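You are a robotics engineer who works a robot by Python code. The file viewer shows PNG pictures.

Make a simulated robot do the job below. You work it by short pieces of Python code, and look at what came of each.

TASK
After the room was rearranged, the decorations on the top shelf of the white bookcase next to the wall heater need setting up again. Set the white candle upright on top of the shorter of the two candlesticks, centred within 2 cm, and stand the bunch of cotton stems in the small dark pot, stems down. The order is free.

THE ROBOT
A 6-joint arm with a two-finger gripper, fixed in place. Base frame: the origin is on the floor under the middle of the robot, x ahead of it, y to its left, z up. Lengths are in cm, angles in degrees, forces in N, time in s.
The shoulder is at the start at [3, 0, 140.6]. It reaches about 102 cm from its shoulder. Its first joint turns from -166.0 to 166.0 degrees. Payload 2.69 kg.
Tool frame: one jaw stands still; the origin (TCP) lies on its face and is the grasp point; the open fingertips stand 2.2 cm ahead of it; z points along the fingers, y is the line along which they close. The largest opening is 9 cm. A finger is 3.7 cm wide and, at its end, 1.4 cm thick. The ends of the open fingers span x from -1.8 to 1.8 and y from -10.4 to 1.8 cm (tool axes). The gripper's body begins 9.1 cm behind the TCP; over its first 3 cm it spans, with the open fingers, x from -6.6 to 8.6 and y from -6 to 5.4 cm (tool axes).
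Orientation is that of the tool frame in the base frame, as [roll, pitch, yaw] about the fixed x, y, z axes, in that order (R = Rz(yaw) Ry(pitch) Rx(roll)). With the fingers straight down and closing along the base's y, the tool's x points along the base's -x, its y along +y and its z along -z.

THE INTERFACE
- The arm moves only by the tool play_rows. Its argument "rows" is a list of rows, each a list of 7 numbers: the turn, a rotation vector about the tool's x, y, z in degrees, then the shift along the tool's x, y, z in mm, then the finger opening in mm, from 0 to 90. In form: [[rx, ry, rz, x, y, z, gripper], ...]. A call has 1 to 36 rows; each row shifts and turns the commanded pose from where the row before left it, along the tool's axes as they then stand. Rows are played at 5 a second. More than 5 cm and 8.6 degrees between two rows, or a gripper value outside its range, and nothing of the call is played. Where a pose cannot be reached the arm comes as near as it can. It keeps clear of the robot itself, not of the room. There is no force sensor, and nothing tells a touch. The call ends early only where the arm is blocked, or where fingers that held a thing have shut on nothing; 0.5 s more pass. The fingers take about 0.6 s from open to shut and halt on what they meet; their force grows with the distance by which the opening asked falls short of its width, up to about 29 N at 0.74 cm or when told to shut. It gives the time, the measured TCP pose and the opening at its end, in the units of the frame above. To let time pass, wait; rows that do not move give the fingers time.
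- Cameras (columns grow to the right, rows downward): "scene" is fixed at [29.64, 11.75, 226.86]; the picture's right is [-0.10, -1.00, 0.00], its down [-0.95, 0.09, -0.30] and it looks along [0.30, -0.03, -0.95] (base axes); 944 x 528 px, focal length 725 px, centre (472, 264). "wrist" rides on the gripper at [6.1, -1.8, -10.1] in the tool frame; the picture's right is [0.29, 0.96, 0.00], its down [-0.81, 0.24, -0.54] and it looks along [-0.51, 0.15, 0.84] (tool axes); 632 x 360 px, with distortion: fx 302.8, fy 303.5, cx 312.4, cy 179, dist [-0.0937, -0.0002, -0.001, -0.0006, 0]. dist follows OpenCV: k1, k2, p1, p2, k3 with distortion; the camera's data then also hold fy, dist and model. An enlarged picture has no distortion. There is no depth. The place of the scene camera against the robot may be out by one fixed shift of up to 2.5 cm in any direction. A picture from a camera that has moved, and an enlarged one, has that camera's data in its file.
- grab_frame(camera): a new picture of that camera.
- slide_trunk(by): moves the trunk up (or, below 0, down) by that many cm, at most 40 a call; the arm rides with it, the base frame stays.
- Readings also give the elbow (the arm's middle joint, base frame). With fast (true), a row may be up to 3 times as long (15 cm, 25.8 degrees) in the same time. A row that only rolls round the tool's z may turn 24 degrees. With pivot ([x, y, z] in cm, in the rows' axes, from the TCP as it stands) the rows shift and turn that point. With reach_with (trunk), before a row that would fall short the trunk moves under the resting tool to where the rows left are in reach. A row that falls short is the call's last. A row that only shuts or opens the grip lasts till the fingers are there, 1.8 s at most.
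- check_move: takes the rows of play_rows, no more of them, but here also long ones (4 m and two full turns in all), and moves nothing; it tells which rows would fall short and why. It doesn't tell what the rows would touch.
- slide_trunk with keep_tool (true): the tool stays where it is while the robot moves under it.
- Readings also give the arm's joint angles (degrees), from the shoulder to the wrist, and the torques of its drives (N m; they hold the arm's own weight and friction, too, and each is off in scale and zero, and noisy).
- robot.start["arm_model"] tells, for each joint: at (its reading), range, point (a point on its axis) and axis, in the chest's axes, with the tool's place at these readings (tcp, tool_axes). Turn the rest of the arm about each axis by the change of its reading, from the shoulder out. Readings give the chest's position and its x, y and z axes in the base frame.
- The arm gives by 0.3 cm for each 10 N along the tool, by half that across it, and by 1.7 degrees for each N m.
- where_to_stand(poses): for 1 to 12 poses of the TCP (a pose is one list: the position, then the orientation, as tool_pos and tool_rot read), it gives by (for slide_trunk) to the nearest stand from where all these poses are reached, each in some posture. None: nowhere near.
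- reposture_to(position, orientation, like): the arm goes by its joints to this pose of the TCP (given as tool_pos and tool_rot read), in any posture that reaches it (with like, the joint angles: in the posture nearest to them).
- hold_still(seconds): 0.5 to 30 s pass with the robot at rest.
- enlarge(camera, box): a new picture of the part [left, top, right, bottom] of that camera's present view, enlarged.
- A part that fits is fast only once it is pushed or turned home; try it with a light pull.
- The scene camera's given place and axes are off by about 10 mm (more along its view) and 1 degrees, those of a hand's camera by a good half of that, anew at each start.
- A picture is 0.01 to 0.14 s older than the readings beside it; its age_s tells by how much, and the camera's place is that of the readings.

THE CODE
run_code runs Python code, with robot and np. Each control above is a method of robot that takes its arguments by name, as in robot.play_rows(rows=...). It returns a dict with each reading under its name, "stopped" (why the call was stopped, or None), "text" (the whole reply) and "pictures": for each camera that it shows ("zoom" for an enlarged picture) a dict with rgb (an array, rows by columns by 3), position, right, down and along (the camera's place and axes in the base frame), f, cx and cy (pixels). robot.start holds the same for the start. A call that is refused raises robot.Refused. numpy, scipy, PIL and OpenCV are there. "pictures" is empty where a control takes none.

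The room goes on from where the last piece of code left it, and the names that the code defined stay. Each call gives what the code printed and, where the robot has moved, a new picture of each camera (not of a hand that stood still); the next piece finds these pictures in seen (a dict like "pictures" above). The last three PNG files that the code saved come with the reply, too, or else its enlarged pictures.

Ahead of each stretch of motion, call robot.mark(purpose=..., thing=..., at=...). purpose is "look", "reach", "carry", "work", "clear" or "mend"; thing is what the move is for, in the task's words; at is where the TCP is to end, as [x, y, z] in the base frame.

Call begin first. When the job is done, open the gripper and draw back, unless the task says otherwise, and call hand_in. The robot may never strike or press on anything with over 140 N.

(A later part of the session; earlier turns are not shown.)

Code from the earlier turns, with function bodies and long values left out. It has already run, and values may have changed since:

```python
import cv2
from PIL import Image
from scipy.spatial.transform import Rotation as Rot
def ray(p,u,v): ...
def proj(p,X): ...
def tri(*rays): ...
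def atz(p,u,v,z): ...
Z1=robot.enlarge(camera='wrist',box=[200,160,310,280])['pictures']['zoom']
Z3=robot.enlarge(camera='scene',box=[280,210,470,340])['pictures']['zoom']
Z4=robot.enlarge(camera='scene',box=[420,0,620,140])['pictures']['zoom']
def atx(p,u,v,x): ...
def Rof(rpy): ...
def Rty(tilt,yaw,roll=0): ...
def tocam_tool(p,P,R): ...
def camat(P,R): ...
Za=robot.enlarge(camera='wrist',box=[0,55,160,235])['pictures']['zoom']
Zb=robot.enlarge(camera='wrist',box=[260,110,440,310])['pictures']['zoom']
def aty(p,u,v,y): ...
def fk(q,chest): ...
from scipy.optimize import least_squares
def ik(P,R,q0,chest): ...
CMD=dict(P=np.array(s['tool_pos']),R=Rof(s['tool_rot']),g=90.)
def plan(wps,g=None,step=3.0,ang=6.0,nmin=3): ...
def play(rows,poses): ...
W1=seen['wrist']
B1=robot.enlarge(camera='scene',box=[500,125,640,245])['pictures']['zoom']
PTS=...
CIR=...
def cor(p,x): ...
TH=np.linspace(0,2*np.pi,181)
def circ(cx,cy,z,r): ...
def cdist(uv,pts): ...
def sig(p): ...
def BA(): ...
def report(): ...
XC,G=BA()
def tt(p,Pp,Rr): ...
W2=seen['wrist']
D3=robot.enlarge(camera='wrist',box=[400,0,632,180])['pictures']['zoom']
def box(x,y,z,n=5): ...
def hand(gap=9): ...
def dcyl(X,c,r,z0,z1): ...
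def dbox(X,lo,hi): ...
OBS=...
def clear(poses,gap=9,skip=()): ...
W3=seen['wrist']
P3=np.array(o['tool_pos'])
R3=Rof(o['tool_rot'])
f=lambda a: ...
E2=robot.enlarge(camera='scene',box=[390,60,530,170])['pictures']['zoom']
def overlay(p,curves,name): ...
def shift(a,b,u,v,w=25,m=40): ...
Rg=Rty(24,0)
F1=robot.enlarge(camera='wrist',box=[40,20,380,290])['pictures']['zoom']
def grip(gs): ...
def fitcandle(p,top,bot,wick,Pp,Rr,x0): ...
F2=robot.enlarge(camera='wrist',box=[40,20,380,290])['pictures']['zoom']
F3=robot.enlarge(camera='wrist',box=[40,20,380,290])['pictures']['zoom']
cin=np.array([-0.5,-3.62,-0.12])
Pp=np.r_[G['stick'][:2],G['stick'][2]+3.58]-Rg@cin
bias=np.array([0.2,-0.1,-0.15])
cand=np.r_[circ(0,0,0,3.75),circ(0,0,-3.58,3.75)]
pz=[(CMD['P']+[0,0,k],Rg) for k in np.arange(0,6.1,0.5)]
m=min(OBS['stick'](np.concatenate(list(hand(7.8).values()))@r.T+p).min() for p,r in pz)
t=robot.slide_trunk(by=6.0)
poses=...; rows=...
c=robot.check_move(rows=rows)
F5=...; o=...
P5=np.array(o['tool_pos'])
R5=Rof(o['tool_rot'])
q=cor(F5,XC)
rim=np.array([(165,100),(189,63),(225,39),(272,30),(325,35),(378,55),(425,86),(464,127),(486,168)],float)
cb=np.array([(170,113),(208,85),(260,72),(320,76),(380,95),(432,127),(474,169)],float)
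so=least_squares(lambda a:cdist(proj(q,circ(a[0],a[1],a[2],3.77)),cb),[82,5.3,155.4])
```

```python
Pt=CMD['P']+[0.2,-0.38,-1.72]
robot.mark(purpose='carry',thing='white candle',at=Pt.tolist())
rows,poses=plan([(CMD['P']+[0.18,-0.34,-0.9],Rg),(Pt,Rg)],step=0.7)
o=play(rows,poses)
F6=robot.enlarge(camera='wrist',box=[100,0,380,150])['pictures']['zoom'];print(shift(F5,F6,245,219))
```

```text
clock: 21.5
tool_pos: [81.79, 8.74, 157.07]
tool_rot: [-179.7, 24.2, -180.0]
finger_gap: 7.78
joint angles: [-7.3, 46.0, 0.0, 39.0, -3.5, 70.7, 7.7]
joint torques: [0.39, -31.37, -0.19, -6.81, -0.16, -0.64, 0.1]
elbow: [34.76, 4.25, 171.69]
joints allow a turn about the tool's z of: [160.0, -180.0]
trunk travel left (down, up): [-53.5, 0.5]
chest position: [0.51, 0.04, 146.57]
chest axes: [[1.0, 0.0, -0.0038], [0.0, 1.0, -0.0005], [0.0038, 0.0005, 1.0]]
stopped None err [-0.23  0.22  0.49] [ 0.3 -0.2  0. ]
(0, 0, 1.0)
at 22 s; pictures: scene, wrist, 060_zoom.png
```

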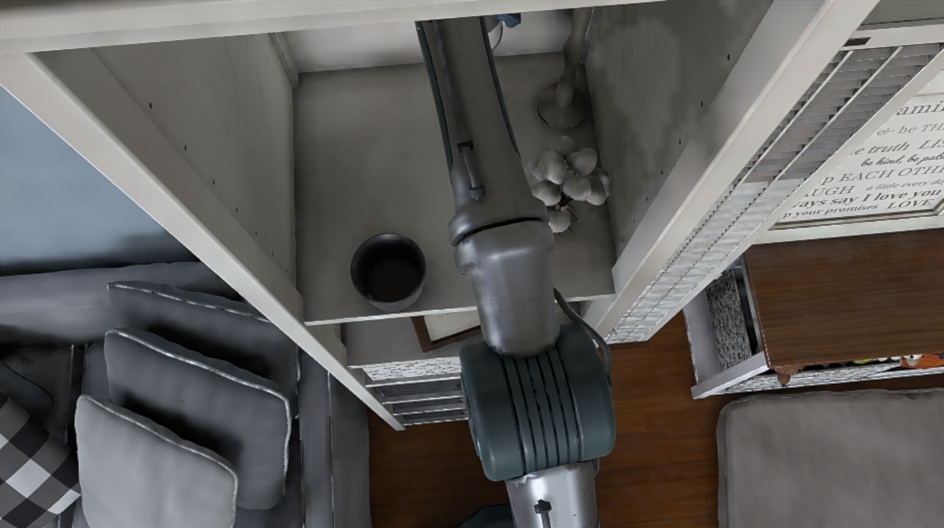

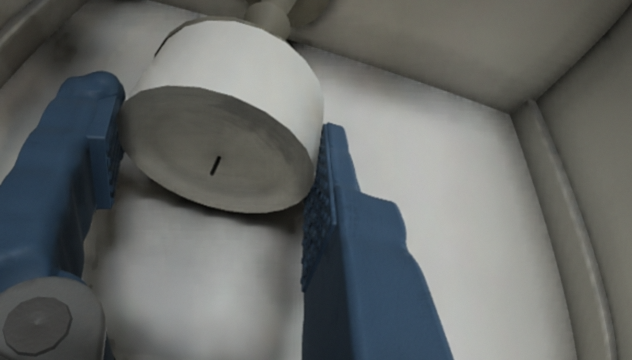

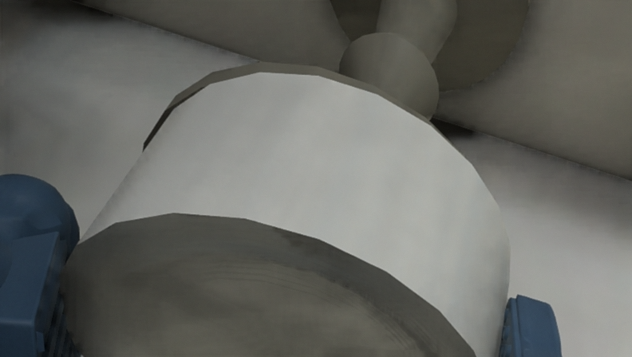

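```python
qb,qz=cor(B1,XC),cor(Z1,XC)
BOLL={}
for n,a,b in [('a',(462,100),(283,285)),('b',(523,160),(250,268)),('c',(393,185),(338,277)),('d',(340,178),(350,235)),('e',(362,298),(378,207)),('f',(503,275),(291,212)),('g',(578,290),(245,168)),('h',(603,252),(217,157)),('i',(410,422),(372,116)),('tie',(436,360),(326,108))]:
    X,e=tri(ray(qb,*a),ray(qz,*b));BOLL[n]=X;print(n,X,e,'cm/px',round(float((X-qz['position'])@qz['along']/qz['f']),4))
st=np.array([atz(qz,*a,140.38) for a in [(294,72),(297,45),(321,27),(352,27),(380,45),(388,72)]]+[atz(qb,340,367,140.38)]);print(st)
so=least_squares(lambda a:np.linalg.norm(st[:,:2]-a[:2],axis=1)-a[2],[62,-4,2.5]);print(so.x,so.fun.round(2))
q3=cor(Z3,XC)
print('pot inner rim',[atz(q3,*a,146.12) for a in [(380,242),(672,236),(528,99),(525,376)]])
for z in (140.6,141,142,143):print('pot floor',z,[atz(q3,*a,z) for a in [(440,290),(654,280),(550,189)]])
Image.fromarray(cv2.resize(W1['rgb'][:130,:150],None,fx=5,fy=5,interpolation=cv2.INTER_CUBIC)).save('w1.png')
Image.fromarray(np.clip((cv2.resize(Z1['rgb'][::-1,::-1][:,170:480],None,fx=2.5,fy=2.5,interpolation=cv2.INTER_CUBIC)/255.)**0.7*290,0,255).astype(np.uint8)).save('z1.png')
Image.fromarray(np.clip((Z3['rgb']/255.)**0.5*300,0,255).astype(np.uint8)).save('z3.png')
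```

```text
a [ 66.03  -4.21 152.2 ] [0.07, 0.07] cm/px 0.0431
b [ 63.51  -5.45 153.78] [0.14, 0.14] cm/px 0.0399
c [ 63.16  -2.03 153.65] [0.09, 0.09] cm/px 0.0405
d [ 66.02  -1.55 148.31] [0.15, 0.15] cm/px 0.0473
e [ 61.04  -1.14 151.49] [0.04, 0.04] cm/px 0.0414
f [ 60.57  -4.5  153.31] [0.05, 0.05] cm/px 0.0388
g [ 60.89  -6.78 151.11] [0.0, 0.0] cm/px 0.0407
h [ 63.12  -8.28 148.33] [0.04, 0.04] cm/px 0.0444
i [ 58.42  -2.3  149.03] [0.0, 0.0] cm/px 0.042
tie [ 62.01  -4.11 144.43] [0.12, 0.12] cm/px 0.0482
[[ 63.37  -6.28 140.38]
 [ 61.67  -6.43 140.38]
 [ 60.25  -5.45 140.38]
 [ 59.8   -3.95 140.38]
 [ 60.44  -2.34 140.38]
 [ 61.95  -1.56 140.38]
 [ 63.59  -1.86 140.38]]
[62.30316527 -4.01740039  2.50073135] [ 0.   -0.01  0.    0.    0.01 -0.02  0.01]
pot inner rim [array([ 55.59,  21.84, 146.12]), array([ 55.01,  13.41, 146.12]), array([ 59.61,  17.33, 146.12]), array([ 51.21,  17.88, 146.12])]
pot floor 140.6 [array([ 55.69,  20.85, 140.6 ]), array([ 55.42,  14.28, 140.6 ]), array([ 58.66,  17.29, 140.6 ])]
pot floor 141 [array([ 55.57,  20.8 , 141.  ]), array([ 55.3 ,  14.26, 141.  ]), array([ 58.52,  17.26, 141.  ])]
pot floor 142 [array([ 55.26,  20.68, 142.  ]), array([ 54.99,  14.21, 142.  ]), array([ 58.18,  17.18, 142.  ])]
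pot floor 143 [array([ 54.95,  20.56, 143.  ]), array([ 54.69,  14.17, 143.  ]), array([ 57.83,  17.1 , 143.  ])]
at 22 s; pictures: w1.png, z1.png, z3.png
```

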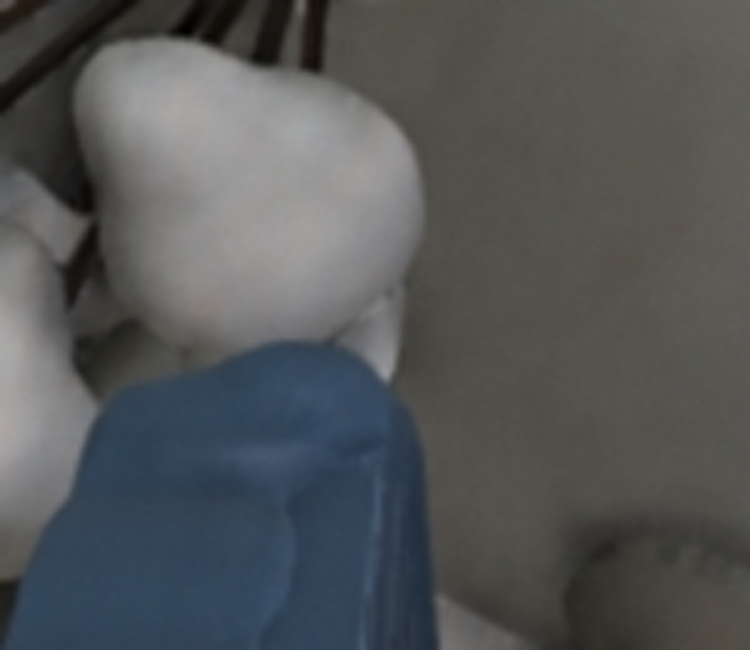

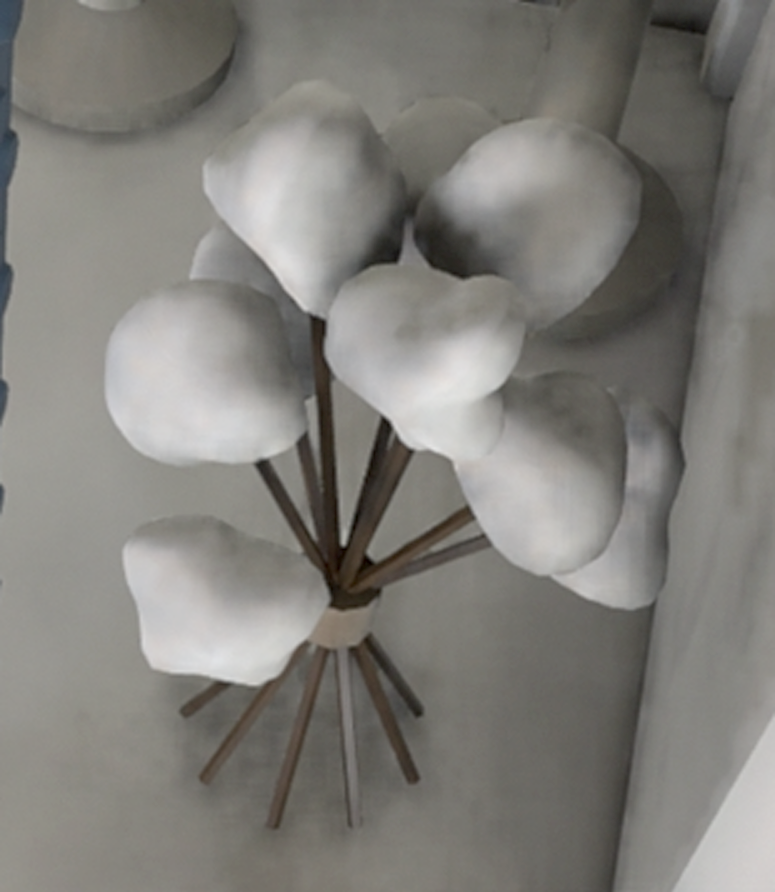

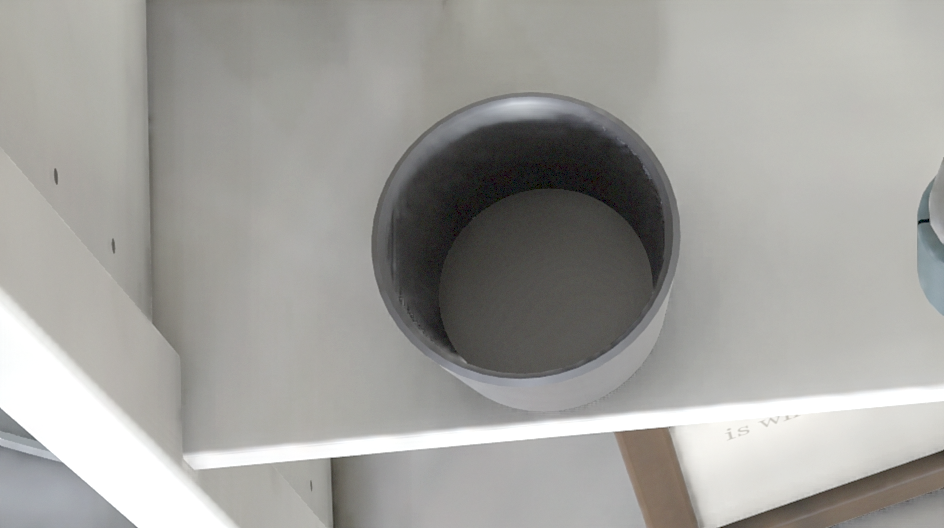

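```python
def wt(p):
    q=dict(p);c=cor(W3,XC);b=tocam_tool(c,P3,R3)
    for k in('right','down','along'):q[k]=b[k]
    q['position']=np.array([6.1,-1.85,-9.98]);return q
a1,a2=wt(F1),wt(F3)
prs=[((161,106),(217,112)),((158,162),(204,165)),((174,249),(214,247)),((129,157),(177,159)),((136,109),(192,115))]
def rotj(X,h,ang):return (np.atleast_2d(X)-h)@Rot.from_euler('x',-ang,degrees=True).as_matrix().T+h
def f(x):
    h=x[:3];X=x[4:].reshape(-1,3)
    r_=[proj(wt(W3),h)[0]-(37.5,325)]
    for Xi,(u,v) in zip(X,prs):r_+=[proj(a1,Xi)[0]-u,proj(a2,rotj(Xi,h,x[3]))[0]-v]
    r_+=[[20*(X[1,0]+X[2,0]),10*(X[0,0]-X[1,0])]]
    return np.concatenate(r_)
so=least_squares(f,np.r_[2.5,-3.7,-8.4,7,1.3,-8.4,-.5,1.3,-6.8,-3.1,-1.3,-6.8,-3.1,1.8,-6.7,-4,1.3,-9,-1]);print(so.x[:4],so.x[4:].reshape(-1,3).round(2),so.fun.round(1))
e2=tt(E2,P3,R3)
for uv,x in [((485,207),-1.85),((525,325),1.85),((490,356),1.85),((445,212),-1.85),((385,228),-1.85),((410,353),1.85)]:
    o_,d_=ray(e2,*uv);print(uv,[atz(e2,*uv,z).tolist() for z in (-4,-2,0,2)])
za=wt(Za)
for uv in [(325,110),(316,72),(295,50),(260,42),(215,50),(178,55),(163,85),(140,115),(100,190),(50,275)]:print(uv,[atx(za,*uv,x).tolist() for x in (1.85,1.2,0)])
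zb=wt(Zb)
for uv in [(272,25),(303,33),(328,145),(390,162),(410,200),(412,240),(460,355),(284,202)]:print('fix',uv,[atx(zb,*uv,x).tolist() for x in (1.85,1.4)])
for q in [(267,27),(280,202),(230,318),(235,125)]:print('fixed',q,aty(zb,*q,0),aty(zb,*q,0.15))
```

```text
[ 1.46114932 -4.43765258 -7.99566951  8.44826501] [[ 1.42 -8.34 -0.92]
 [ 1.42 -6.82 -3.36]
 [-1.42 -7.14 -2.91]
 [ 1.76 -6.91 -3.91]
 [ 1.91 -7.86 -2.33]] [-0.   0.  -0.1 -0.1  0.1  0.1  0.1  0.1 -0.1 -0.1 -0.1 -0.2  0.1  0.3
  0.   0.1 -0.  -0.1  0.   0.4 -0.  -0.4  0.   0. ]
(485, 207) [[-1.51, -9.53, -4.0], [-1.64, -9.87, -2.0], [-1.76, -10.2, 0.0], [-1.89, -10.54, 2.0]]
(525, 325) [[1.49, -9.59, -4.0], [1.43, -9.93, -2.0], [1.38, -10.26, 0.0], [1.32, -10.6, 2.0]]
(490, 356) [[1.94, -8.53, -4.0], [1.89, -8.84, -2.0], [1.85, -9.15, 0.0], [1.8, -9.46, 2.0]]
(445, 212) [[-1.69, -8.56, -4.0], [-1.82, -8.87, -2.0], [-1.95, -9.18, 0.0], [-2.08, -9.49, 2.0]]
(385, 228) [[-1.76, -7.03, -4.0], [-1.89, -7.3, -2.0], [-2.02, -7.58, 0.0], [-2.16, -7.86, 2.0]]
(410, 353) [[1.27, -6.67, -4.0], [1.21, -6.93, -2.0], [1.15, -7.2, 0.0], [1.09, -7.47, 2.0]]
(325, 110) [[1.85, -7.22, -2.09], [1.2, -8.04, -0.88], [0.0, -9.55, 1.35]]
(316, 72) [[1.85, -8.14, -0.82], [1.2, -9.11, 0.58], [0.0, -10.88, 3.16]]
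(295, 50) [[1.85, -8.93, -0.14], [1.2, -10.01, 1.36], [0.0, -12.01, 4.14]]
(260, 42) [[1.85, -9.45, -0.22], [1.2, -10.62, 1.28], [0.0, -12.77, 4.03]]
(215, 50) [[1.85, -9.56, -1.03], [1.2, -10.74, 0.34], [-0.0, -12.92, 2.86]]
(178, 55) [[1.85, -9.68, -1.56], [1.2, -10.88, -0.27], [-0.0, -13.09, 2.1]]
(163, 85) [[1.85, -9.03, -2.6], [1.2, -10.13, -1.47], [0.0, -12.16, 0.62]]
(140, 115) [[1.85, -8.55, -3.5], [1.2, -9.58, -2.51], [0.0, -11.47, -0.68]]
(100, 190) [[1.85, -7.56, -5.09], [1.2, -8.44, -4.34], [0.0, -10.05, -2.96]]
(50, 275) [[1.85, -6.82, -6.33], [1.2, -7.58, -5.77], [0.0, -8.99, -4.74]]
fix (272, 25) [[1.85, 0.05, 1.24], [1.4, 0.25, 2.43]]
fix (303, 33) [[1.85, 0.8, 1.3], [1.4, 1.08, 2.49]]
fix (328, 145) [[1.85, 0.79, -3.17], [1.4, 1.07, -2.45]]
fix (390, 162) [[1.85, 1.86, -3.21], [1.4, 2.25, -2.49]]
fix (410, 200) [[1.85, 1.96, -4.1], [1.4, 2.36, -3.48]]
fix (412, 240) [[1.85, 1.74, -4.97], [1.4, 2.11, -4.44]]
fix (460, 355) [[1.85, 1.81, -6.63], [1.4, 2.2, -6.27]]
fix (284, 202) [[1.85, -0.05, -4.8], [1.4, 0.14, -4.25]]
fixed (267, 27) [1.66 0.   1.53] [1.3  0.15 2.47]
fixed (280, 202) [ 1.58  0.   -4.49] [ 1.22  0.15 -4.04]
fixed (230, 318) [-0.95  0.   -4.55] [-1.53  0.15 -4.11]
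fixed (235, 125) [-1.03  0.    1.28] [-1.6   0.15  2.19]
at 22 s; pictures: none, as the robot has not moved
```

```python
HG=np.array([0,-4.44,-8.0])
def jawang(gap):return (9-gap)*6.9
def movframe(gap):
    M=Rot.from_euler('x',-jawang(gap),degrees=True).as_matrix()
    c=M@(np.array([0,-7.73,-1.92])-HG)+HG
    return c,M@np.array([0,np.cos(np.radians(32)),np.sin(np.radians(32))]),M@np.array([0,-np.sin(np.radians(32)),np.cos(np.radians(32))])
_hand=hand
def hand(gap=9):
    H=_hand(9);m=[]
    for x in np.linspace(-1.8,1.8,3):
        for (y0,z0),(y1,z1) in [((-9.4,0.9),(-3.5,-8)),((-10.5,0.9),(-6.5,-8))]:
            for k in np.linspace(0,1,10):m.append((x,y0+(y1-y0)*k,z0+(z1-z0)*k))
    H['mov']=rotj(np.array(m),HG,jawang(gap));return H
RB=dict(a=1.5,b=1.65,c=1.6,d=1.6,e=1.62,f=1.5,g=1.55,h=1.55,i=1.55)
def evalg(tilt,yaw,lean,x0,z0,verbose=False):
    Rr=Rty(tilt,yaw)@Rot.from_euler('x',-lean,degrees=True).as_matrix()
    Pp=BOLL['c']-Rr@np.array([x0,-RB['c']+0.1,z0])
    B={k:Rr.T@(BOLL[k]-Pp) for k in RB}
    for gap in np.arange(9,3,-0.05):
        c,n,t=movframe(gap)
        if n@(B['b']-c)<RB['b']:break
    cm=B['b']-n*RB['b'];cf=B['c']+[0,RB['c'],0];L=(cf-cm)/np.linalg.norm(cf-cm)
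    fr=np.degrees(np.arccos([L[1],L@n]));cl={}
    for k in RB:
        if k in'bc':continue
        X=B[k];Xm=np.array([X[0],n@(X-c),t@(X-c)])
        cl[k]=round(float(min(dbox(X[None],(-1.55,0.1,-9),(1.55,1.3,2.2))[0],dbox(Xm[None],(-1.7,-1.6,-7),(1.7,0,3.4))[0])-RB[k]),2)
    return Pp,Rr,round(gap,2),fr.round(0),(round(cm[0],2),round(t@(cm-c),2)),sorted(cl.items(),key=lambda a:a[1])[:3]
for tilt in (25,35,45):
  for yaw,lean in [(4,0),(0,0),(0,5),(-4,7),(-8,7),(0,8)]:
    e=evalg(tilt,yaw,lean,0.35,-0.4);print(tilt,yaw,lean,e[0].round(1),*e[2:])
```

```text
25 4 0 [ 63.5  -0.5 153.4] 7.2 [ 6. 14.] (np.float64(0.19), np.float64(0.36)) [('e', 0.05), ('g', 0.74), ('h', 1.18)]
25 0 0 [ 63.6  -0.5 153.4] 7.15 [ 6. 15.] (np.float64(-0.02), np.float64(0.46)) [('e', 0.16), ('g', 0.4), ('f', 1.03)]
25 0 5 [ 63.6  -0.5 153.6] 7.25 [ 8. 13.] (np.float64(-0.02), np.float64(0.15)) [('e', 0.2), ('g', 0.36), ('h', 0.75)]
25 -4 7 [ 63.7  -0.5 153.6] 7.25 [ 9. 14.] (np.float64(-0.24), np.float64(0.13)) [('g', 0.0), ('e', 0.34), ('h', 0.62)]
25 -8 7 [ 63.8  -0.6 153.6] 7.15 [ 9. 15.] (np.float64(-0.45), np.float64(0.24)) [('g', -0.35), ('e', 0.45), ('f', 0.63)]
25 0 8 [ 63.6  -0.5 153.6] 7.3 [ 9. 12.] (np.float64(-0.02), np.float64(-0.03)) [('e', 0.23), ('g', 0.33), ('h', 0.51)]
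35 4 0 [ 63.6  -0.5 153.5] 7.2 [ 5. 14.] (np.float64(0.18), np.float64(0.39)) [('e', 0.19), ('g', 0.81), ('f', 1.05)]
35 0 0 [ 63.7  -0.5 153.5] 7.15 [ 5. 16.] (np.float64(-0.01), np.float64(0.52)) [('e', 0.29), ('g', 0.51), ('f', 0.83)]
35 0 5 [ 63.6  -0.5 153.6] 7.25 [ 7. 14.] (np.float64(-0.01), np.float64(0.22)) [('e', 0.31), ('g', 0.49), ('h', 0.84)]
35 -4 7 [ 63.7  -0.5 153.7] 7.2 [ 8. 14.] (np.float64(-0.21), np.float64(0.24)) [('g', 0.17), ('e', 0.43), ('h', 0.64)]
35 -8 7 [ 63.8  -0.6 153.7] 7.1 [ 8. 15.] (np.float64(-0.4), np.float64(0.38)) [('g', -0.14), ('f', 0.47), ('e', 0.53)]
35 0 8 [ 63.6  -0.5 153.7] 7.3 [ 9. 12.] (np.float64(-0.01), np.float64(0.03)) [('e', 0.33), ('g', 0.47), ('h', 0.66)]
45 4 0 [ 63.6  -0.5 153.6] 7.2 [ 5. 15.] (np.float64(0.18), np.float64(0.41)) [('e', 0.25), ('g', 0.8), ('f', 0.82)]
45 0 0 [ 63.7  -0.5 153.6] 7.1 [ 4. 16.] (np.float64(0.01), np.float64(0.59)) [('e', 0.34), ('g', 0.54), ('f', 0.59)]
45 0 5 [ 63.6  -0.5 153.7] 7.2 [ 7. 14.] (np.float64(0.01), np.float64(0.29)) [('e', 0.34), ('g', 0.53), ('f', 0.72)]
45 -4 7 [ 63.7  -0.5 153.7] 7.2 [ 7. 15.] (np.float64(-0.16), np.float64(0.33)) [('g', 0.27), ('e', 0.44), ('f', 0.57)]
45 -8 7 [ 63.8  -0.6 153.7] 7.1 [ 7. 16.] (np.float64(-0.32), np.float64(0.51)) [('g', 0.02), ('f', 0.35), ('e', 0.53)]
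45 0 8 [ 63.5  -0.5 153.8] 7.25 [ 8. 13.] (np.float64(0.01), np.float64(0.1)) [('e', 0.34), ('g', 0.53), ('f', 0.79)]
at 22 s; pictures: none, as the robot has not moved
```

```python
Pb,Rb,*_=evalg(35,0,3,0.4,-0.4);Pb=Pb+0.45*Rb[:,1];Pbpre=Pb-7*Rb[:,2];print(Pb,Pbpre)
Pc=CMD['P'].copy();Pback=Pc+[0,0.45,0]-6*Rg[:,2]
robot.mark(purpose='clear',thing='white candle',at=Pback.tolist())
o=grip([76,82,89])
rows,poses=plan([(Pc+[0,0.4,0]-0.7*Rg[:,2],Rg),(Pback,Rg)],step=1.5)
clear(poses,8.9)
o=play(rows,poses)
F7=robot.enlarge(camera='wrist',box=[100,0,380,180])['pictures']['zoom'];P7=np.array(o['tool_pos']);R7=Rof(o['tool_rot'])
rows,poses=plan([((69,6.5,163),Rty(29,0)),(Pbpre+[1.5,1.0,1.5],Rb),(Pbpre,Rb)],g=83,step=3)
clear(poses,8.5);print(robot.check_move(rows=rows)['text'])
```

```text
[ 63.65824056  -0.06173802 153.63581746] [ 59.64870797  -0.42808972 159.36202343]
clock: 22.8
tool_pos: [81.86, 8.58, 156.83]
tool_rot: [-180.0, 24.1, 179.9]
finger_gap: 8.87
joint angles: [-7.1, 46.3, 0.0, 38.7, -3.1, 70.9, 7.6]
joint torques: [0.01, -33.59, -0.12, -7.11, -0.09, -0.68, 0.12]
elbow: [34.99, 4.09, 171.69]
joints allow a turn about the tool's z of: [160.0, -180.0]
trunk travel left (down, up): [-53.5, 0.5]
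chest position: [0.55, 0.04, 146.57]
chest axes: [[1.0, 0.0, -0.0041], [0.0, 1.0, -0.0004], [0.0041, 0.0004, 1.0]]
stopped None err [-0.16  0.06  0.25] [ 0.04 -0.1   0.09]
{'shelf': (13.9, 'fix', 0), 'left': (10.1, 'side', 1), 'right': (9.1, 'mov', 0), 'back': (1.9, 'side', 0), 'pot': (19.6, 'cam', 0), 'stick': (0.4, 'fix', 0), 'tall': (1.3, 'mov', 5), 'bunch': (6.9, 'cam', 0)}
clock: 24.7
tool_pos: [79.4, 9.31, 162.48]
tool_rot: [-180.0, 24.1, 180.0]
finger_gap: 8.87
joint angles: [-7.9, 43.3, 0.0, 35.8, -3.4, 76.9, 8.0]
joint torques: [-0.24, -32.01, -0.05, -6.97, -0.09, -0.58, 0.16]
elbow: [33.4, 4.19, 173.24]
joints allow a turn about the tool's z of: [160.0, -180.0]
trunk travel left (down, up): [-53.5, 0.5]
chest position: [0.5, 0.04, 146.57]
chest axes: [[1.0, 0.0, -0.0038], [0.0, 1.0, -0.0005], [0.0038, 0.0005, 1.0]]
stopped None err [-0.18  0.34  0.42] [ 0.  -0.1  0. ]
{'shelf': (16.2, 'fix', 9), 'left': (10.1, 'side', 0), 'right': (0.4, 'mov', 9), 'back': (5.3, 'side', 0), 'pot': (16.0, 'fix', 9), 'stick': (6.1, 'fix', 0), 'tall': (1.3, 'mov', 2), 'bunch': (-0.5, 'fix', 9)}
every row is in reach
at 25 s; pictures: scene, wrist, 064_zoom.png
```

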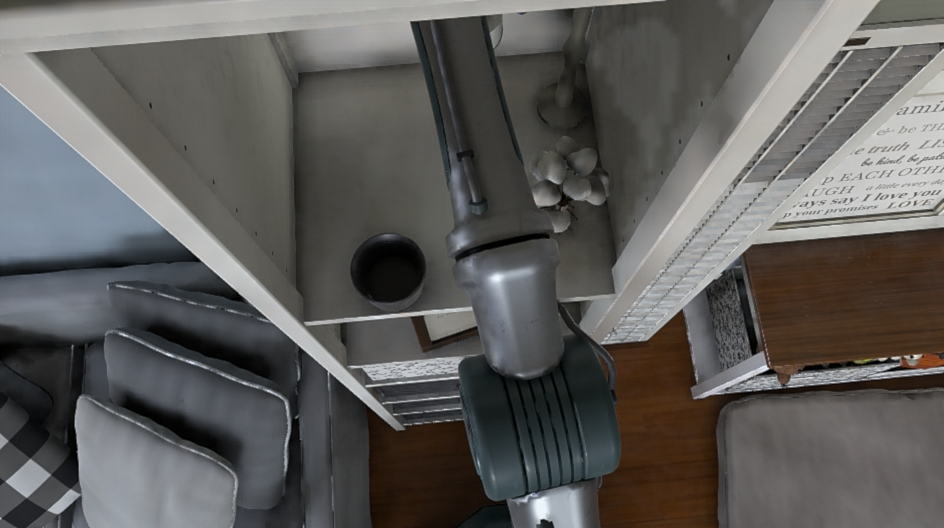

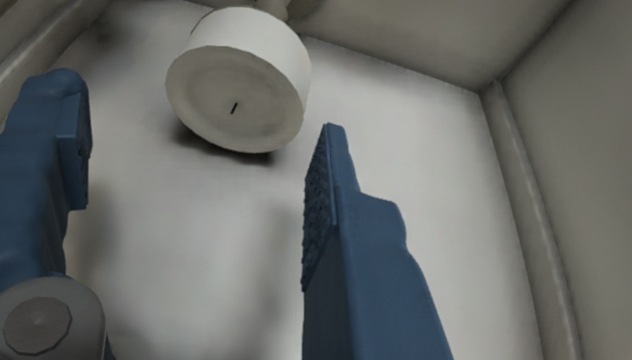

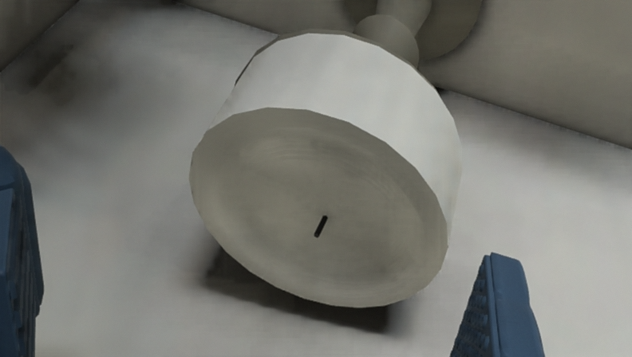

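```python
c7=fitcandle(F7,[(190,175),(205,133),(265,107),(340,120),(400,157),(440,210),(447,250),(425,287),(360,308),(280,288),(218,240)],[(305,33),(345,36),(400,59),(260,52)],(325,217),P7,R7,[82.2,5.2,157.2])
Pbpre=Pb-7*Rb[:,2]+[0,0.9,0.3]
rows,poses=plan([((69,7.8,163),Rty(29,0)),(Pbpre+[1.5,1.3,1.5],Rb),(Pbpre,Rb)],g=83,step=2.6)
clear(poses,8.4)
robot.mark(purpose='reach',thing='bunch of cotton stems',at=Pb.tolist())
o=play(rows,poses)
H1=robot.enlarge(camera='wrist',box=[90,0,400,175])['pictures']['zoom']
H2=robot.enlarge(camera='scene',box=[490,110,730,270])['pictures']['zoom']
```

```text
candle [ 82.1    5.02 157.37   0.97   0.26] in tool [-0.38 -4.29  5.77] [-1. -0.  1.  0. -1. -0.  1. -1.  1.  0. -0.  1. -1. -0.  1. -0.  0.]
{'shelf': (16.5, 'fix', 10), 'left': (10.1, 'side', 0), 'right': (1.4, 'mov', 10), 'back': (5.2, 'side', 0), 'pot': (15.6, 'fix', 10), 'stick': (6.0, 'fix', 0), 'tall': (1.8, 'mov', 0), 'bunch': (-0.2, 'fix', 10)}
clock: 28.0
tool_pos: [59.55, 0.55, 159.66]
tool_rot: [177.2, 35.1, -179.9]
finger_gap: 8.47
joint angles: [0.9, 2.4, 0.0, 105.3, 5.6, 37.2, -5.2]
joint torques: [0.06, -16.35, -0.2, -7.16, 0.06, -0.94, 0.12]
elbow: [8.69, -0.1, 186.5]
joints allow a turn about the tool's z of: [170.0, -160.0]
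trunk travel left (down, up): [-53.5, 0.5]
chest position: [0.43, -0.07, 146.62]
chest axes: [[1.0, 0.0, -0.0023], [0.0, 1.0, 0.0], [0.0023, 0.0, 1.0]]
stopped None err [-0.1   0.08 -0.  ] [ 0.14 -0.1  -0.09]
at 28 s; pictures: scene, wrist, 068_zoom.png, 069_zoom.png
```

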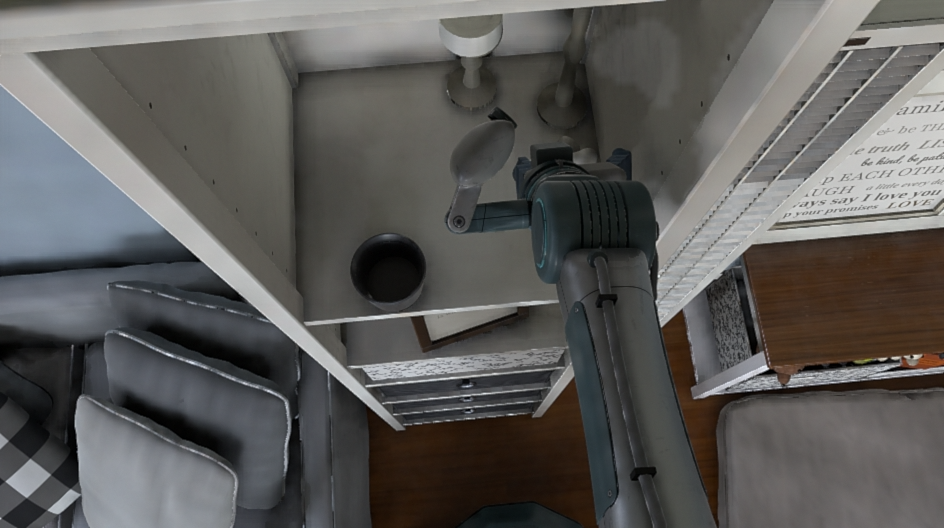

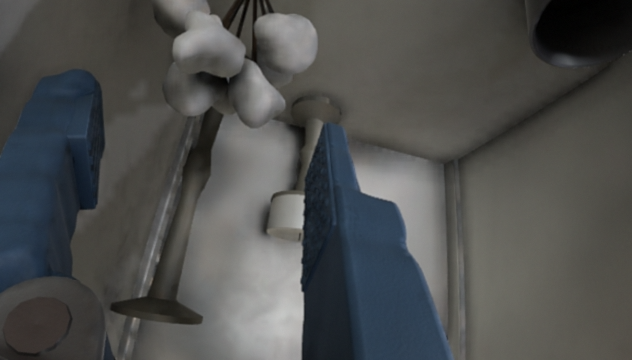

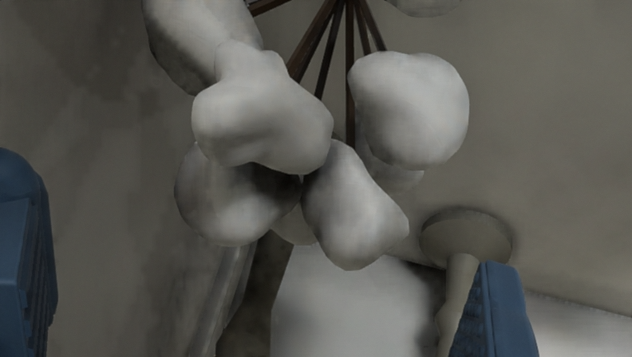

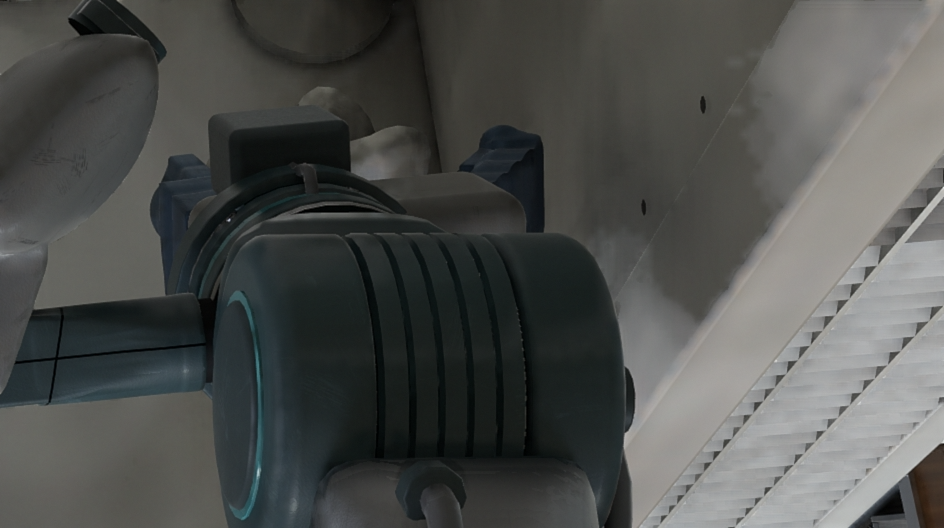

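```python
P8=np.array(o['tool_pos']);R8=Rof(o['tool_rot']);W8=seen['wrist'];S8=seen['scene']
qh=cor(H1,XC)
def sph(q,c,r):
    d=c-q['position'];d/=np.linalg.norm(d);u=np.cross(d,[0,0,1.]);u/=np.linalg.norm(u);v=np.cross(d,u)
    return c+r*(np.outer(np.cos(TH[::5]),u)+np.outer(np.sin(TH[::5]),v))
cols=dict(a=(255,255,0),b=(255,0,0),c=(0,255,0),d=(0,0,255),e=(255,0,255),f=(0,255,255),g=(255,128,0),h=(0,0,0),i=(255,255,255))
overlay(H1,[(sph(qh,BOLL[k],RB[k]),cols[k]) for k in RB],'h1.png')
overlay(B1,[(sph(qb,BOLL[k],RB[k]),cols[k]) for k in RB],'b1.png')
for n,a,b,c in [('b',(523,160),(250,268),(237,188)),('c',(393,185),(338,277),(352,207)),('e',(362,298),(378,207),(410,108)),('f',(503,275),(291,212),(258,113))]:
    print(n,tri(ray(qb,*a),ray(qz,*b),ray(qh,*c)),BOLL[n])
print('c left tip',tri(ray(qb,330,188),ray(qz,380,286),ray(qh,409,224)))
print('b right tip',tri(ray(qb,592,145),ray(qz,206,280),ray(qh,174,195)))
print('e left tip',tri(ray(qb,293,305),ray(qz,420,207),ray(qh,469,105)))
h2=tt(H2,P8,R8);print('moving finger outer',[atz(h2,543,140,z) for z in (0,1)],'fixed outer',atz(h2,168,158,2))
print('wall pegs',[atx(cor(H2,XC),*uv,56.6) for uv in [(703,104),(643,207)]])
H3=robot.enlarge(camera='scene',box=[420,0,620,140])['pictures']['zoom'];Image.fromarray(H3['rgb']).save('h3.png')
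```

```text
b (array([ 63.14,  -5.48, 154.35]), [0.3, 0.15, 0.25]) [ 63.51  -5.45 153.78]
c (array([ 62.96,  -2.17, 154.04]), [0.28, 0.11, 0.35]) [ 63.16  -2.03 153.65]
e (array([ 60.98,  -1.25, 151.69]), [0.18, 0.1, 0.28]) [ 61.04  -1.14 151.49]
f (array([ 60.05,  -4.59, 154.21]), [0.33, 0.24, 0.41]) [ 60.57  -4.5  153.31]
c left tip (array([ 63.05,  -0.48, 154.  ]), [0.19, 0.15, 0.3])
b right tip (array([ 62.94,  -6.93, 155.38]), [0.19, 0.06, 0.13])
e left tip (array([ 61.43,   0.49, 150.53]), [0.1, 0.18, 0.26])
moving finger outer [array([-1.45, -9.78,  0.  ]), array([ -1.28, -10.1 ,   1.  ])] fixed outer [-1.63  1.71  2.  ]
wall pegs [array([ 56.6 , -10.5 , 170.74]), array([ 56.6 , -10.51, 164.38])]
at 28 s; pictures: h1.png, b1.png, h3.png
```

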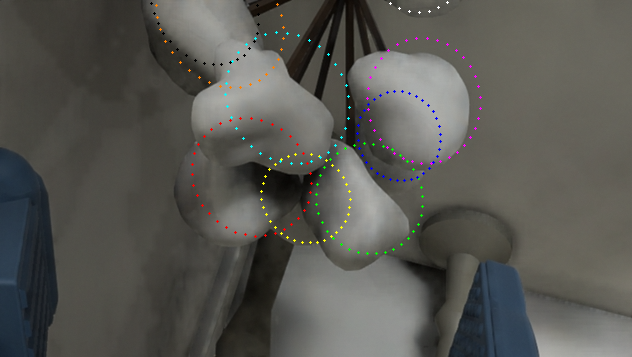

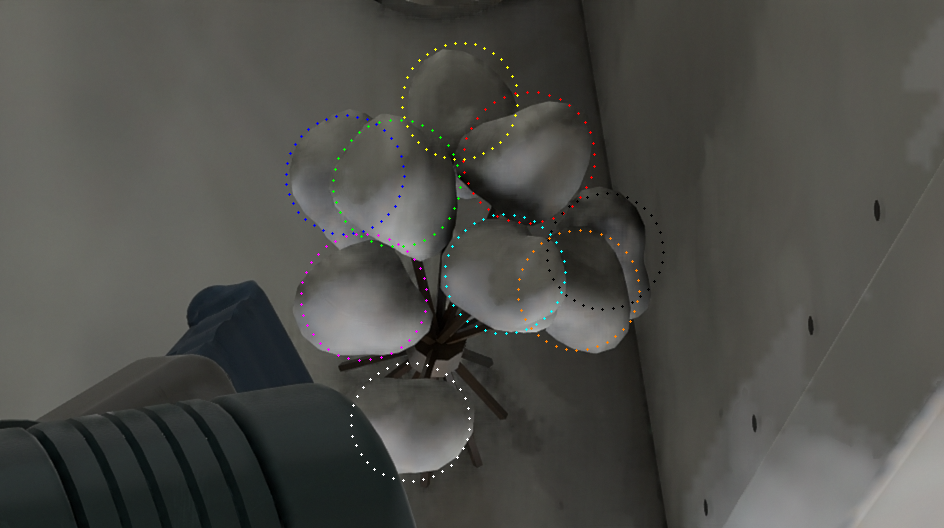

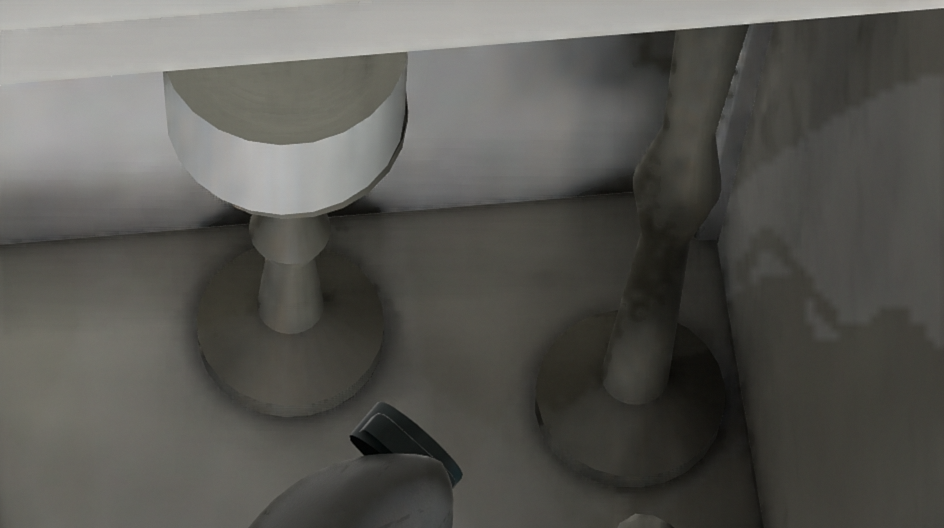

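```python
H4=robot.enlarge(camera='wrist',box=[490,0,632,90])['pictures']['zoom']
H5=robot.enlarge(camera='wrist',box=[230,170,340,260])['pictures']['zoom']
H6=robot.enlarge(camera='scene',box=[280,210,470,340])['pictures']['zoom']
```

```text
at 28 s; pictures: 072_zoom.png, 073_zoom.png, 074_zoom.png
```

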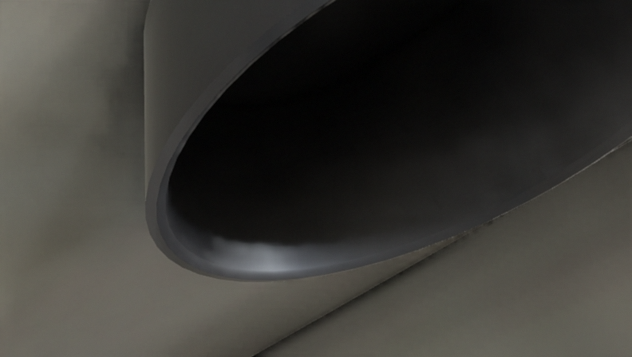

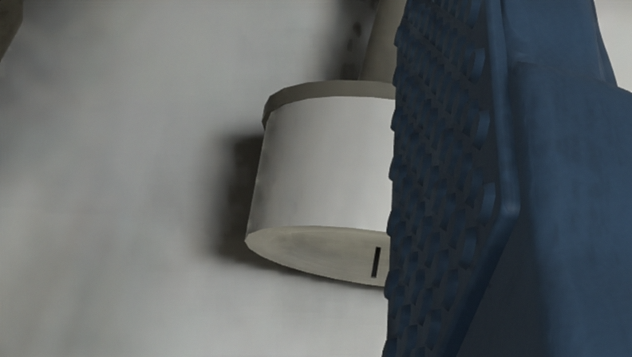

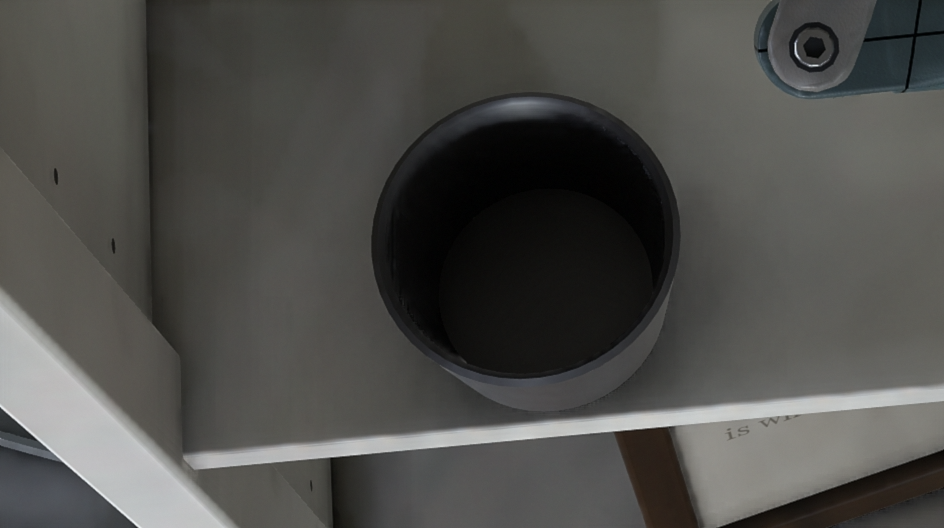

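```python
PTS['peg1'].append((W2,510,208));PTS['peg2'].append((W2,533,316))
PTS['nw0']=[(F7,325,217),(H5,378,248)];PTS['nw1']=[(F7,316,236),(H5,374,277)]
CIR[('stick','top')].append((F5,rim[::2].tolist()))
CIR[('pot','top')]+=[(D3,[(246,190),(258,237),(300,276),(360,291)]),(H4,[(146,215),(170,260),(250,281),(400,256),(560,184)])]
CIR[('pot','top')][0]=(Z3,[(372,242),(680,236),(528,92),(525,384)])
XC0=XC.copy();G0=dict(G)
XC,G=BA();report()
qb,qz,qh=cor(B1,XC),cor(Z1,XC),cor(H1,XC)
for n,a,b,c in [('a',(462,100),(283,285),(300,205)),('b',(523,160),(250,268),(237,188)),('c',(393,185),(338,277),(352,207)),('d',(340,178),(350,235),None),('e',(362,298),(378,207),(410,108)),('f',(503,275),(291,212),(258,113)),('g',(578,290),(245,168),(205,25)),('h',(603,252),(217,157),None),('i',(410,422),(372,116),None),('tie',(436,360),(326,108),None)]:
    X,e=tri(ray(qb,*a),ray(qz,*b),*([ray(qh,*c)]*3 if c else []));print(n,X,e[:3],BOLL[n]);BOLL[n]=X
st=np.array([atz(qz,*a,XC[12]+.12) for a in [(294,72),(297,45),(321,27),(352,27),(380,45),(388,72)]]+[atz(qb,340,367,XC[12]+.12)])
so=least_squares(lambda a:np.linalg.norm(st[:,:2]-a[:2],axis=1)-a[2],[62,-4,2.5]);print(so.x);BASE=np.r_[so.x[:2],XC[12]]
print('c left tip',tri(ray(qb,330,188),ray(qz,380,286),ray(qh,409,224)))
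print('b right tip',tri(ray(qb,592,145),ray(qz,206,280),ray(qh,174,195)))
print('wall pegs',[atx(cor(H2,XC),*uv,G['peg1'][0]) for uv in [(703,104),(643,207)]],atz(cor(Z4,XC),762,525,XC[12]),atz(qz,202,110,XC[12]))
```

```text
rms 0.51 max 2.3 scene [ 1.89  0.44 -1.47  0.38  0.15  0.05] wrist [-0.1  -0.17 -0.55 -0.19 -0.43  0.28] shelf 140.23 0.19
candle [ 70.92  19.1  143.83   3.78   3.79] [0.13 0.09 0.17 0.03 0.06]
stick [ 81.9    4.45 153.8    3.81   3.32] [0.11 0.09 0.17 0.03 0.13]
pot [ 55.24  17.04 146.18   4.49   3.78] [0.09 0.05 0.14 0.02 0.07]
FL [ 51.15  28.39 140.19]; fs [ 54.38  28.39 140.33]; peg1 [ 56.59  29.33 144.84]; peg2 [ 56.59  29.34 151.3 ]; peg3 [ 56.58  29.35 157.74]; wick0 [ 70.89  19.11 143.42]; wick1 [ 70.84  19.07 144.36]; FR [ 50.9  -10.58 140.23]; st2 [ 61.29  -7.29 140.37]; st3 [ 59.88  -6.28 140.37]; st4 [ 59.39  -4.67 140.36]; st1 [ 63.    -7.13 140.37]; nw0 [ 81.62   4.54 157.08]; nw1 [ 81.6    4.51 157.94]; 
FL [[0.4, 1.4], [0.3, 0.6], [-0.9, 1.2]]
fs [[-0.8, 0.5], [-1.3, 0.6], [-0.3, -0.9]]
peg1 [[-0.2, 0.6], [-0.2, 1.4], [-0.5, -0.0], [0.2, -0.3]]
peg2 [[-0.1, 0.1], [-0.2, 1.5], [0.0, -0.5], [0.3, -0.1]]
peg3 [[-0.0, 0.6], [0.6, 0.3], [-0.6, -0.0]]
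wick0 [[0.7, -0.7], [2.0, -0.1]]
wick1 [[0.2, -0.2], [0.4, -0.0]]
FR [[0.1, -0.1], [0.5, -0.2]]
st2 [[-0.6, -0.5], [-0.7, -1.9]]
st3 [[-0.5, -0.5], [-0.6, -1.7]]
st4 [[0.3, -0.9], [1.3, -2.0]]
st1 [[-0.3, -0.6], [-0.1, -1.8]]
nw0 [[-1.1, 0.3], [3.1, -0.8]]
nw1 [[-0.8, 0.3], [2.0, -0.6]]
candle top [[-0.0, 1.0, 0.0, 0.0, 0.0, 0.0], [-1.0, 1.0, 1.0, -1.0, -3.0, -1.0, 1.0, 0.0, -1.0]]
candle bot [[0.0, -0.0, 2.0, -2.0], [-0.0, 0.0, 1.0, -0.0, -1.0]]
stick top [[-0.0, -1.0, -1.0, -1.0, 1.0], [-1.0, 1.0, -0.0, 0.0, -0.0], [3.0, -2.0, 0.0, 1.0, -1.0, 2.0], [1.0, 0.0, -0.0, -0.0, 0.0]]
stick bot [[0.0, -2.0, -1.0], [1.0, 1.0], [5.0, 2.0, -1.0]]
pot top [[-0.0, 0.0, -1.0, -1.0], [-0.0, -0.0, -1.0, -1.0], [0.0, 2.0, -2.0, -1.0], [0.0, -0.0, 1.0, -0.0], [1.0, 1.0, -1.0, -0.0, 0.0]]
pot bot [[-0.0, 2.0], [-0.0, -3.0, -1.0], [2.0, -2.0, -0.0]]
a [ 65.72  -4.94 152.36] [0.16, 0.04, 0.04] [ 66.03  -4.21 152.2 ]
b [ 63.    -6.24 154.23] [0.19, 0.05, 0.05] [ 63.51  -5.45 153.78]
c [ 62.77  -2.88 153.98] [0.18, 0.07, 0.08] [ 63.16  -2.03 153.65]
d [ 65.66  -2.33 148.56] [0.13, 0.13] [ 66.02  -1.55 148.31]
e [ 60.72  -1.89 151.63] [0.03, 0.08, 0.03] [ 61.04  -1.14 151.49]
f [ 59.8   -5.36 154.15] [0.29, 0.16, 0.13] [ 60.57  -4.5  153.31]
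g [ 60.42  -7.6  151.31] [0.09, 0.14, 0.07] [ 60.89  -6.78 151.11]
h [ 62.67  -9.05 148.65] [0.03, 0.03] [ 63.12  -8.28 148.33]
i [ 58.    -3.   149.34] [0.02, 0.02] [ 58.42  -2.3  149.03]
tie [ 61.6   -4.88 144.68] [0.12, 0.12] [ 62.01  -4.11 144.43]
[62.03598833 -4.8184951   2.51218091]
c left tip (array([ 62.81,  -1.11, 154.01]), [0.02, 0.04, 0.06])
b right tip (array([ 62.81,  -7.7 , 155.24]), [0.08, 0.16, 0.11])
wall pegs [array([ 56.59, -11.55, 170.24]), array([ 56.59, -11.58, 163.73])] [ 72.56 -11.61 140.23] [ 67.1  -11.52 140.23]
at 28 s; pictures: none, as the robot has not moved
```

```python
OBS.update({'shelf':lambda X:dbox(X,(51,-12,138),(87,30,140.25)),'left':lambda X:np.minimum(dbox(X,(51,29.35,0),(87,33,200)),dbox(X,(50.3,28.4,0),(54.5,33,200))),
'right':lambda X:np.minimum(dbox(X,(51,-15,0),(87,-11.5,200)),dbox(X,(50.2,-15,0),(54.4,-10.55,200))),'tall':lambda X:dcyl(X,(77.8,-7.4),3.9,140,166),'bunch':lambda X:dcyl(X,BASE[:2],6,140,156)})
RB['c']=1.75
for tilt,yaw,lean,x0,z0 in [(35,0,3,0.4,-0.4),(35,0,2,0.4,0),(35,-2,2,0.4,0),(38,0,2,0.5,0),(35,2,2,0.5,0)]:
    e=evalg(tilt,yaw,lean,x0,z0);print(e[0].round(2),*e[2:],(e[1].T@(np.array([62.81,-7.7,155.24])-e[0])).round(2))
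Pb,Rb,*_=evalg(35,0,2,0.5,-0.1);Pb=Pb+0.35*Rb[:,1];print(Pb)
rows,poses=plan([(Pb-3.5*Rb[:,2]+[0,0.05,0],Rb),(Pb,Rb)],step=1.4)
clear(poses,8.47)
for gap in (8.47,):
    c,n,t=movframe(gap)
    for k in RB:
        ds=[]
        for p,r_ in poses:
            X=r_.T@(BOLL[k]-p);Xm=np.array([X[0],n@(X-c),t@(X-c)])
            ds.append((dbox(X[None],(-1.6,0,-9),(1.6,1.3,2.2))[0]-RB[k],dbox(Xm[None],(-1.7,-1.6,-7),(1.7,0,3.4))[0]-RB[k]))
        print(k,np.min(ds,0).round(2))
```

```text
[ 63.28  -1.21 153.95] 7.35 [ 8. 14.] (np.float64(0.07), np.float64(0.18)) [('e', 0.42), ('f', 0.69), ('g', 0.69)] [-0.36 -6.41 -1.66]
[ 63.06  -1.23 154.26] 7.15 [ 7. 13.] (np.float64(0.07), np.float64(0.66)) [('e', 0.42), ('f', 0.68), ('g', 0.68)] [-0.36 -6.43 -1.18]
[ 63.12  -1.24 154.26] 7.15 [ 7. 14.] (np.float64(-0.03), np.float64(0.72)) [('e', 0.47), ('g', 0.54), ('f', 0.58)] [-0.49 -6.43 -1.08]
[ 63.13  -1.23 154.33] 7.15 [ 7. 13.] (np.float64(0.16), np.float64(0.68)) [('e', 0.54), ('f', 0.65), ('g', 0.8)] [-0.31 -6.43 -1.14]
[ 63.09  -1.22 154.31] 7.2 [ 7. 13.] (np.float64(0.26), np.float64(0.59)) [('e', 0.46), ('f', 0.87), ('g', 0.94)] [-0.12 -6.43 -1.27]
[ 63.19686367  -0.8777284  154.2420989 ]
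{'shelf': (11.1, 'fix', 6), 'left': (18.1, 'side', 0), 'right': (0.7, 'mov', 2), 'back': (20.7, 'fix', 6), 'pot': (14.3, 'fix', 6), 'stick': (12.5, 'fix', 6), 'tall': (8.6, 'mov', 6), 'bunch': (-2.2, 'mov', 6)}
a [2.71 3.46]
b [3.7  0.77]
c [0.24 3.72]
d [2.56 7.09]
e [0.54 5.31]
f [3.07 1.18]
g [5.58 1.22]
h [7.2  1.85]
i [4.3  6.38]
at 28 s; pictures: none, as the robot has not moved
```

```python
rows,poses=plan([(Pb-3.5*Rb[:,2]+[0,0.08,0],Rb),(Pb+[0.08,-0.03,-0.1],Rb)],step=1.4)
for r_ in rows:r_[6]=81.5
robot.mark(purpose='reach',thing='bunch of cotton stems',at=Pb.tolist())
o=play(rows,poses)
J1=robot.enlarge(camera='wrist',box=[0,0,440,250])['pictures']['zoom']
P9=np.array(o['tool_pos']);R9=Rof(o['tool_rot'])
overlay(J1,[(sph(cor(J1,XC),BOLL[k],RB[k]),cols[k]) for k in RB],'j1.png')
print({k:(R9.T@(BOLL[k]-P9)).round(2) for k in 'bc'})
```

```text
clock: 29.7
tool_pos: [63.17, -0.66, 154.37]
tool_rot: [177.9, 34.9, -180.0]
finger_gap: 8.21
joint angles: [2.0, 9.2, 0.0, 105.3, 6.5, 30.7, -7.3]
joint torques: [-0.55, -18.16, -0.2, -7.05, 0.04, -0.91, 0.16]
elbow: [13.48, -0.18, 185.98]
joints allow a turn about the tool's z of: [180.0, -160.0]
trunk travel left (down, up): [-53.5, 0.5]
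chest position: [0.47, -0.07, 146.62]
chest axes: [[1.0, 0.0, -0.0025], [0.0, 1.0, 0.0], [0.0025, 0.0, 1.0]]
stopped None err [-0.11  0.25  0.23] [-0.1  0.1  0. ]
{'b': array([ 0.22, -5.58, -0.19]), 'c': array([ 0.55, -2.22,  0.01])}
at 30 s; pictures: scene, wrist, j1.png
```

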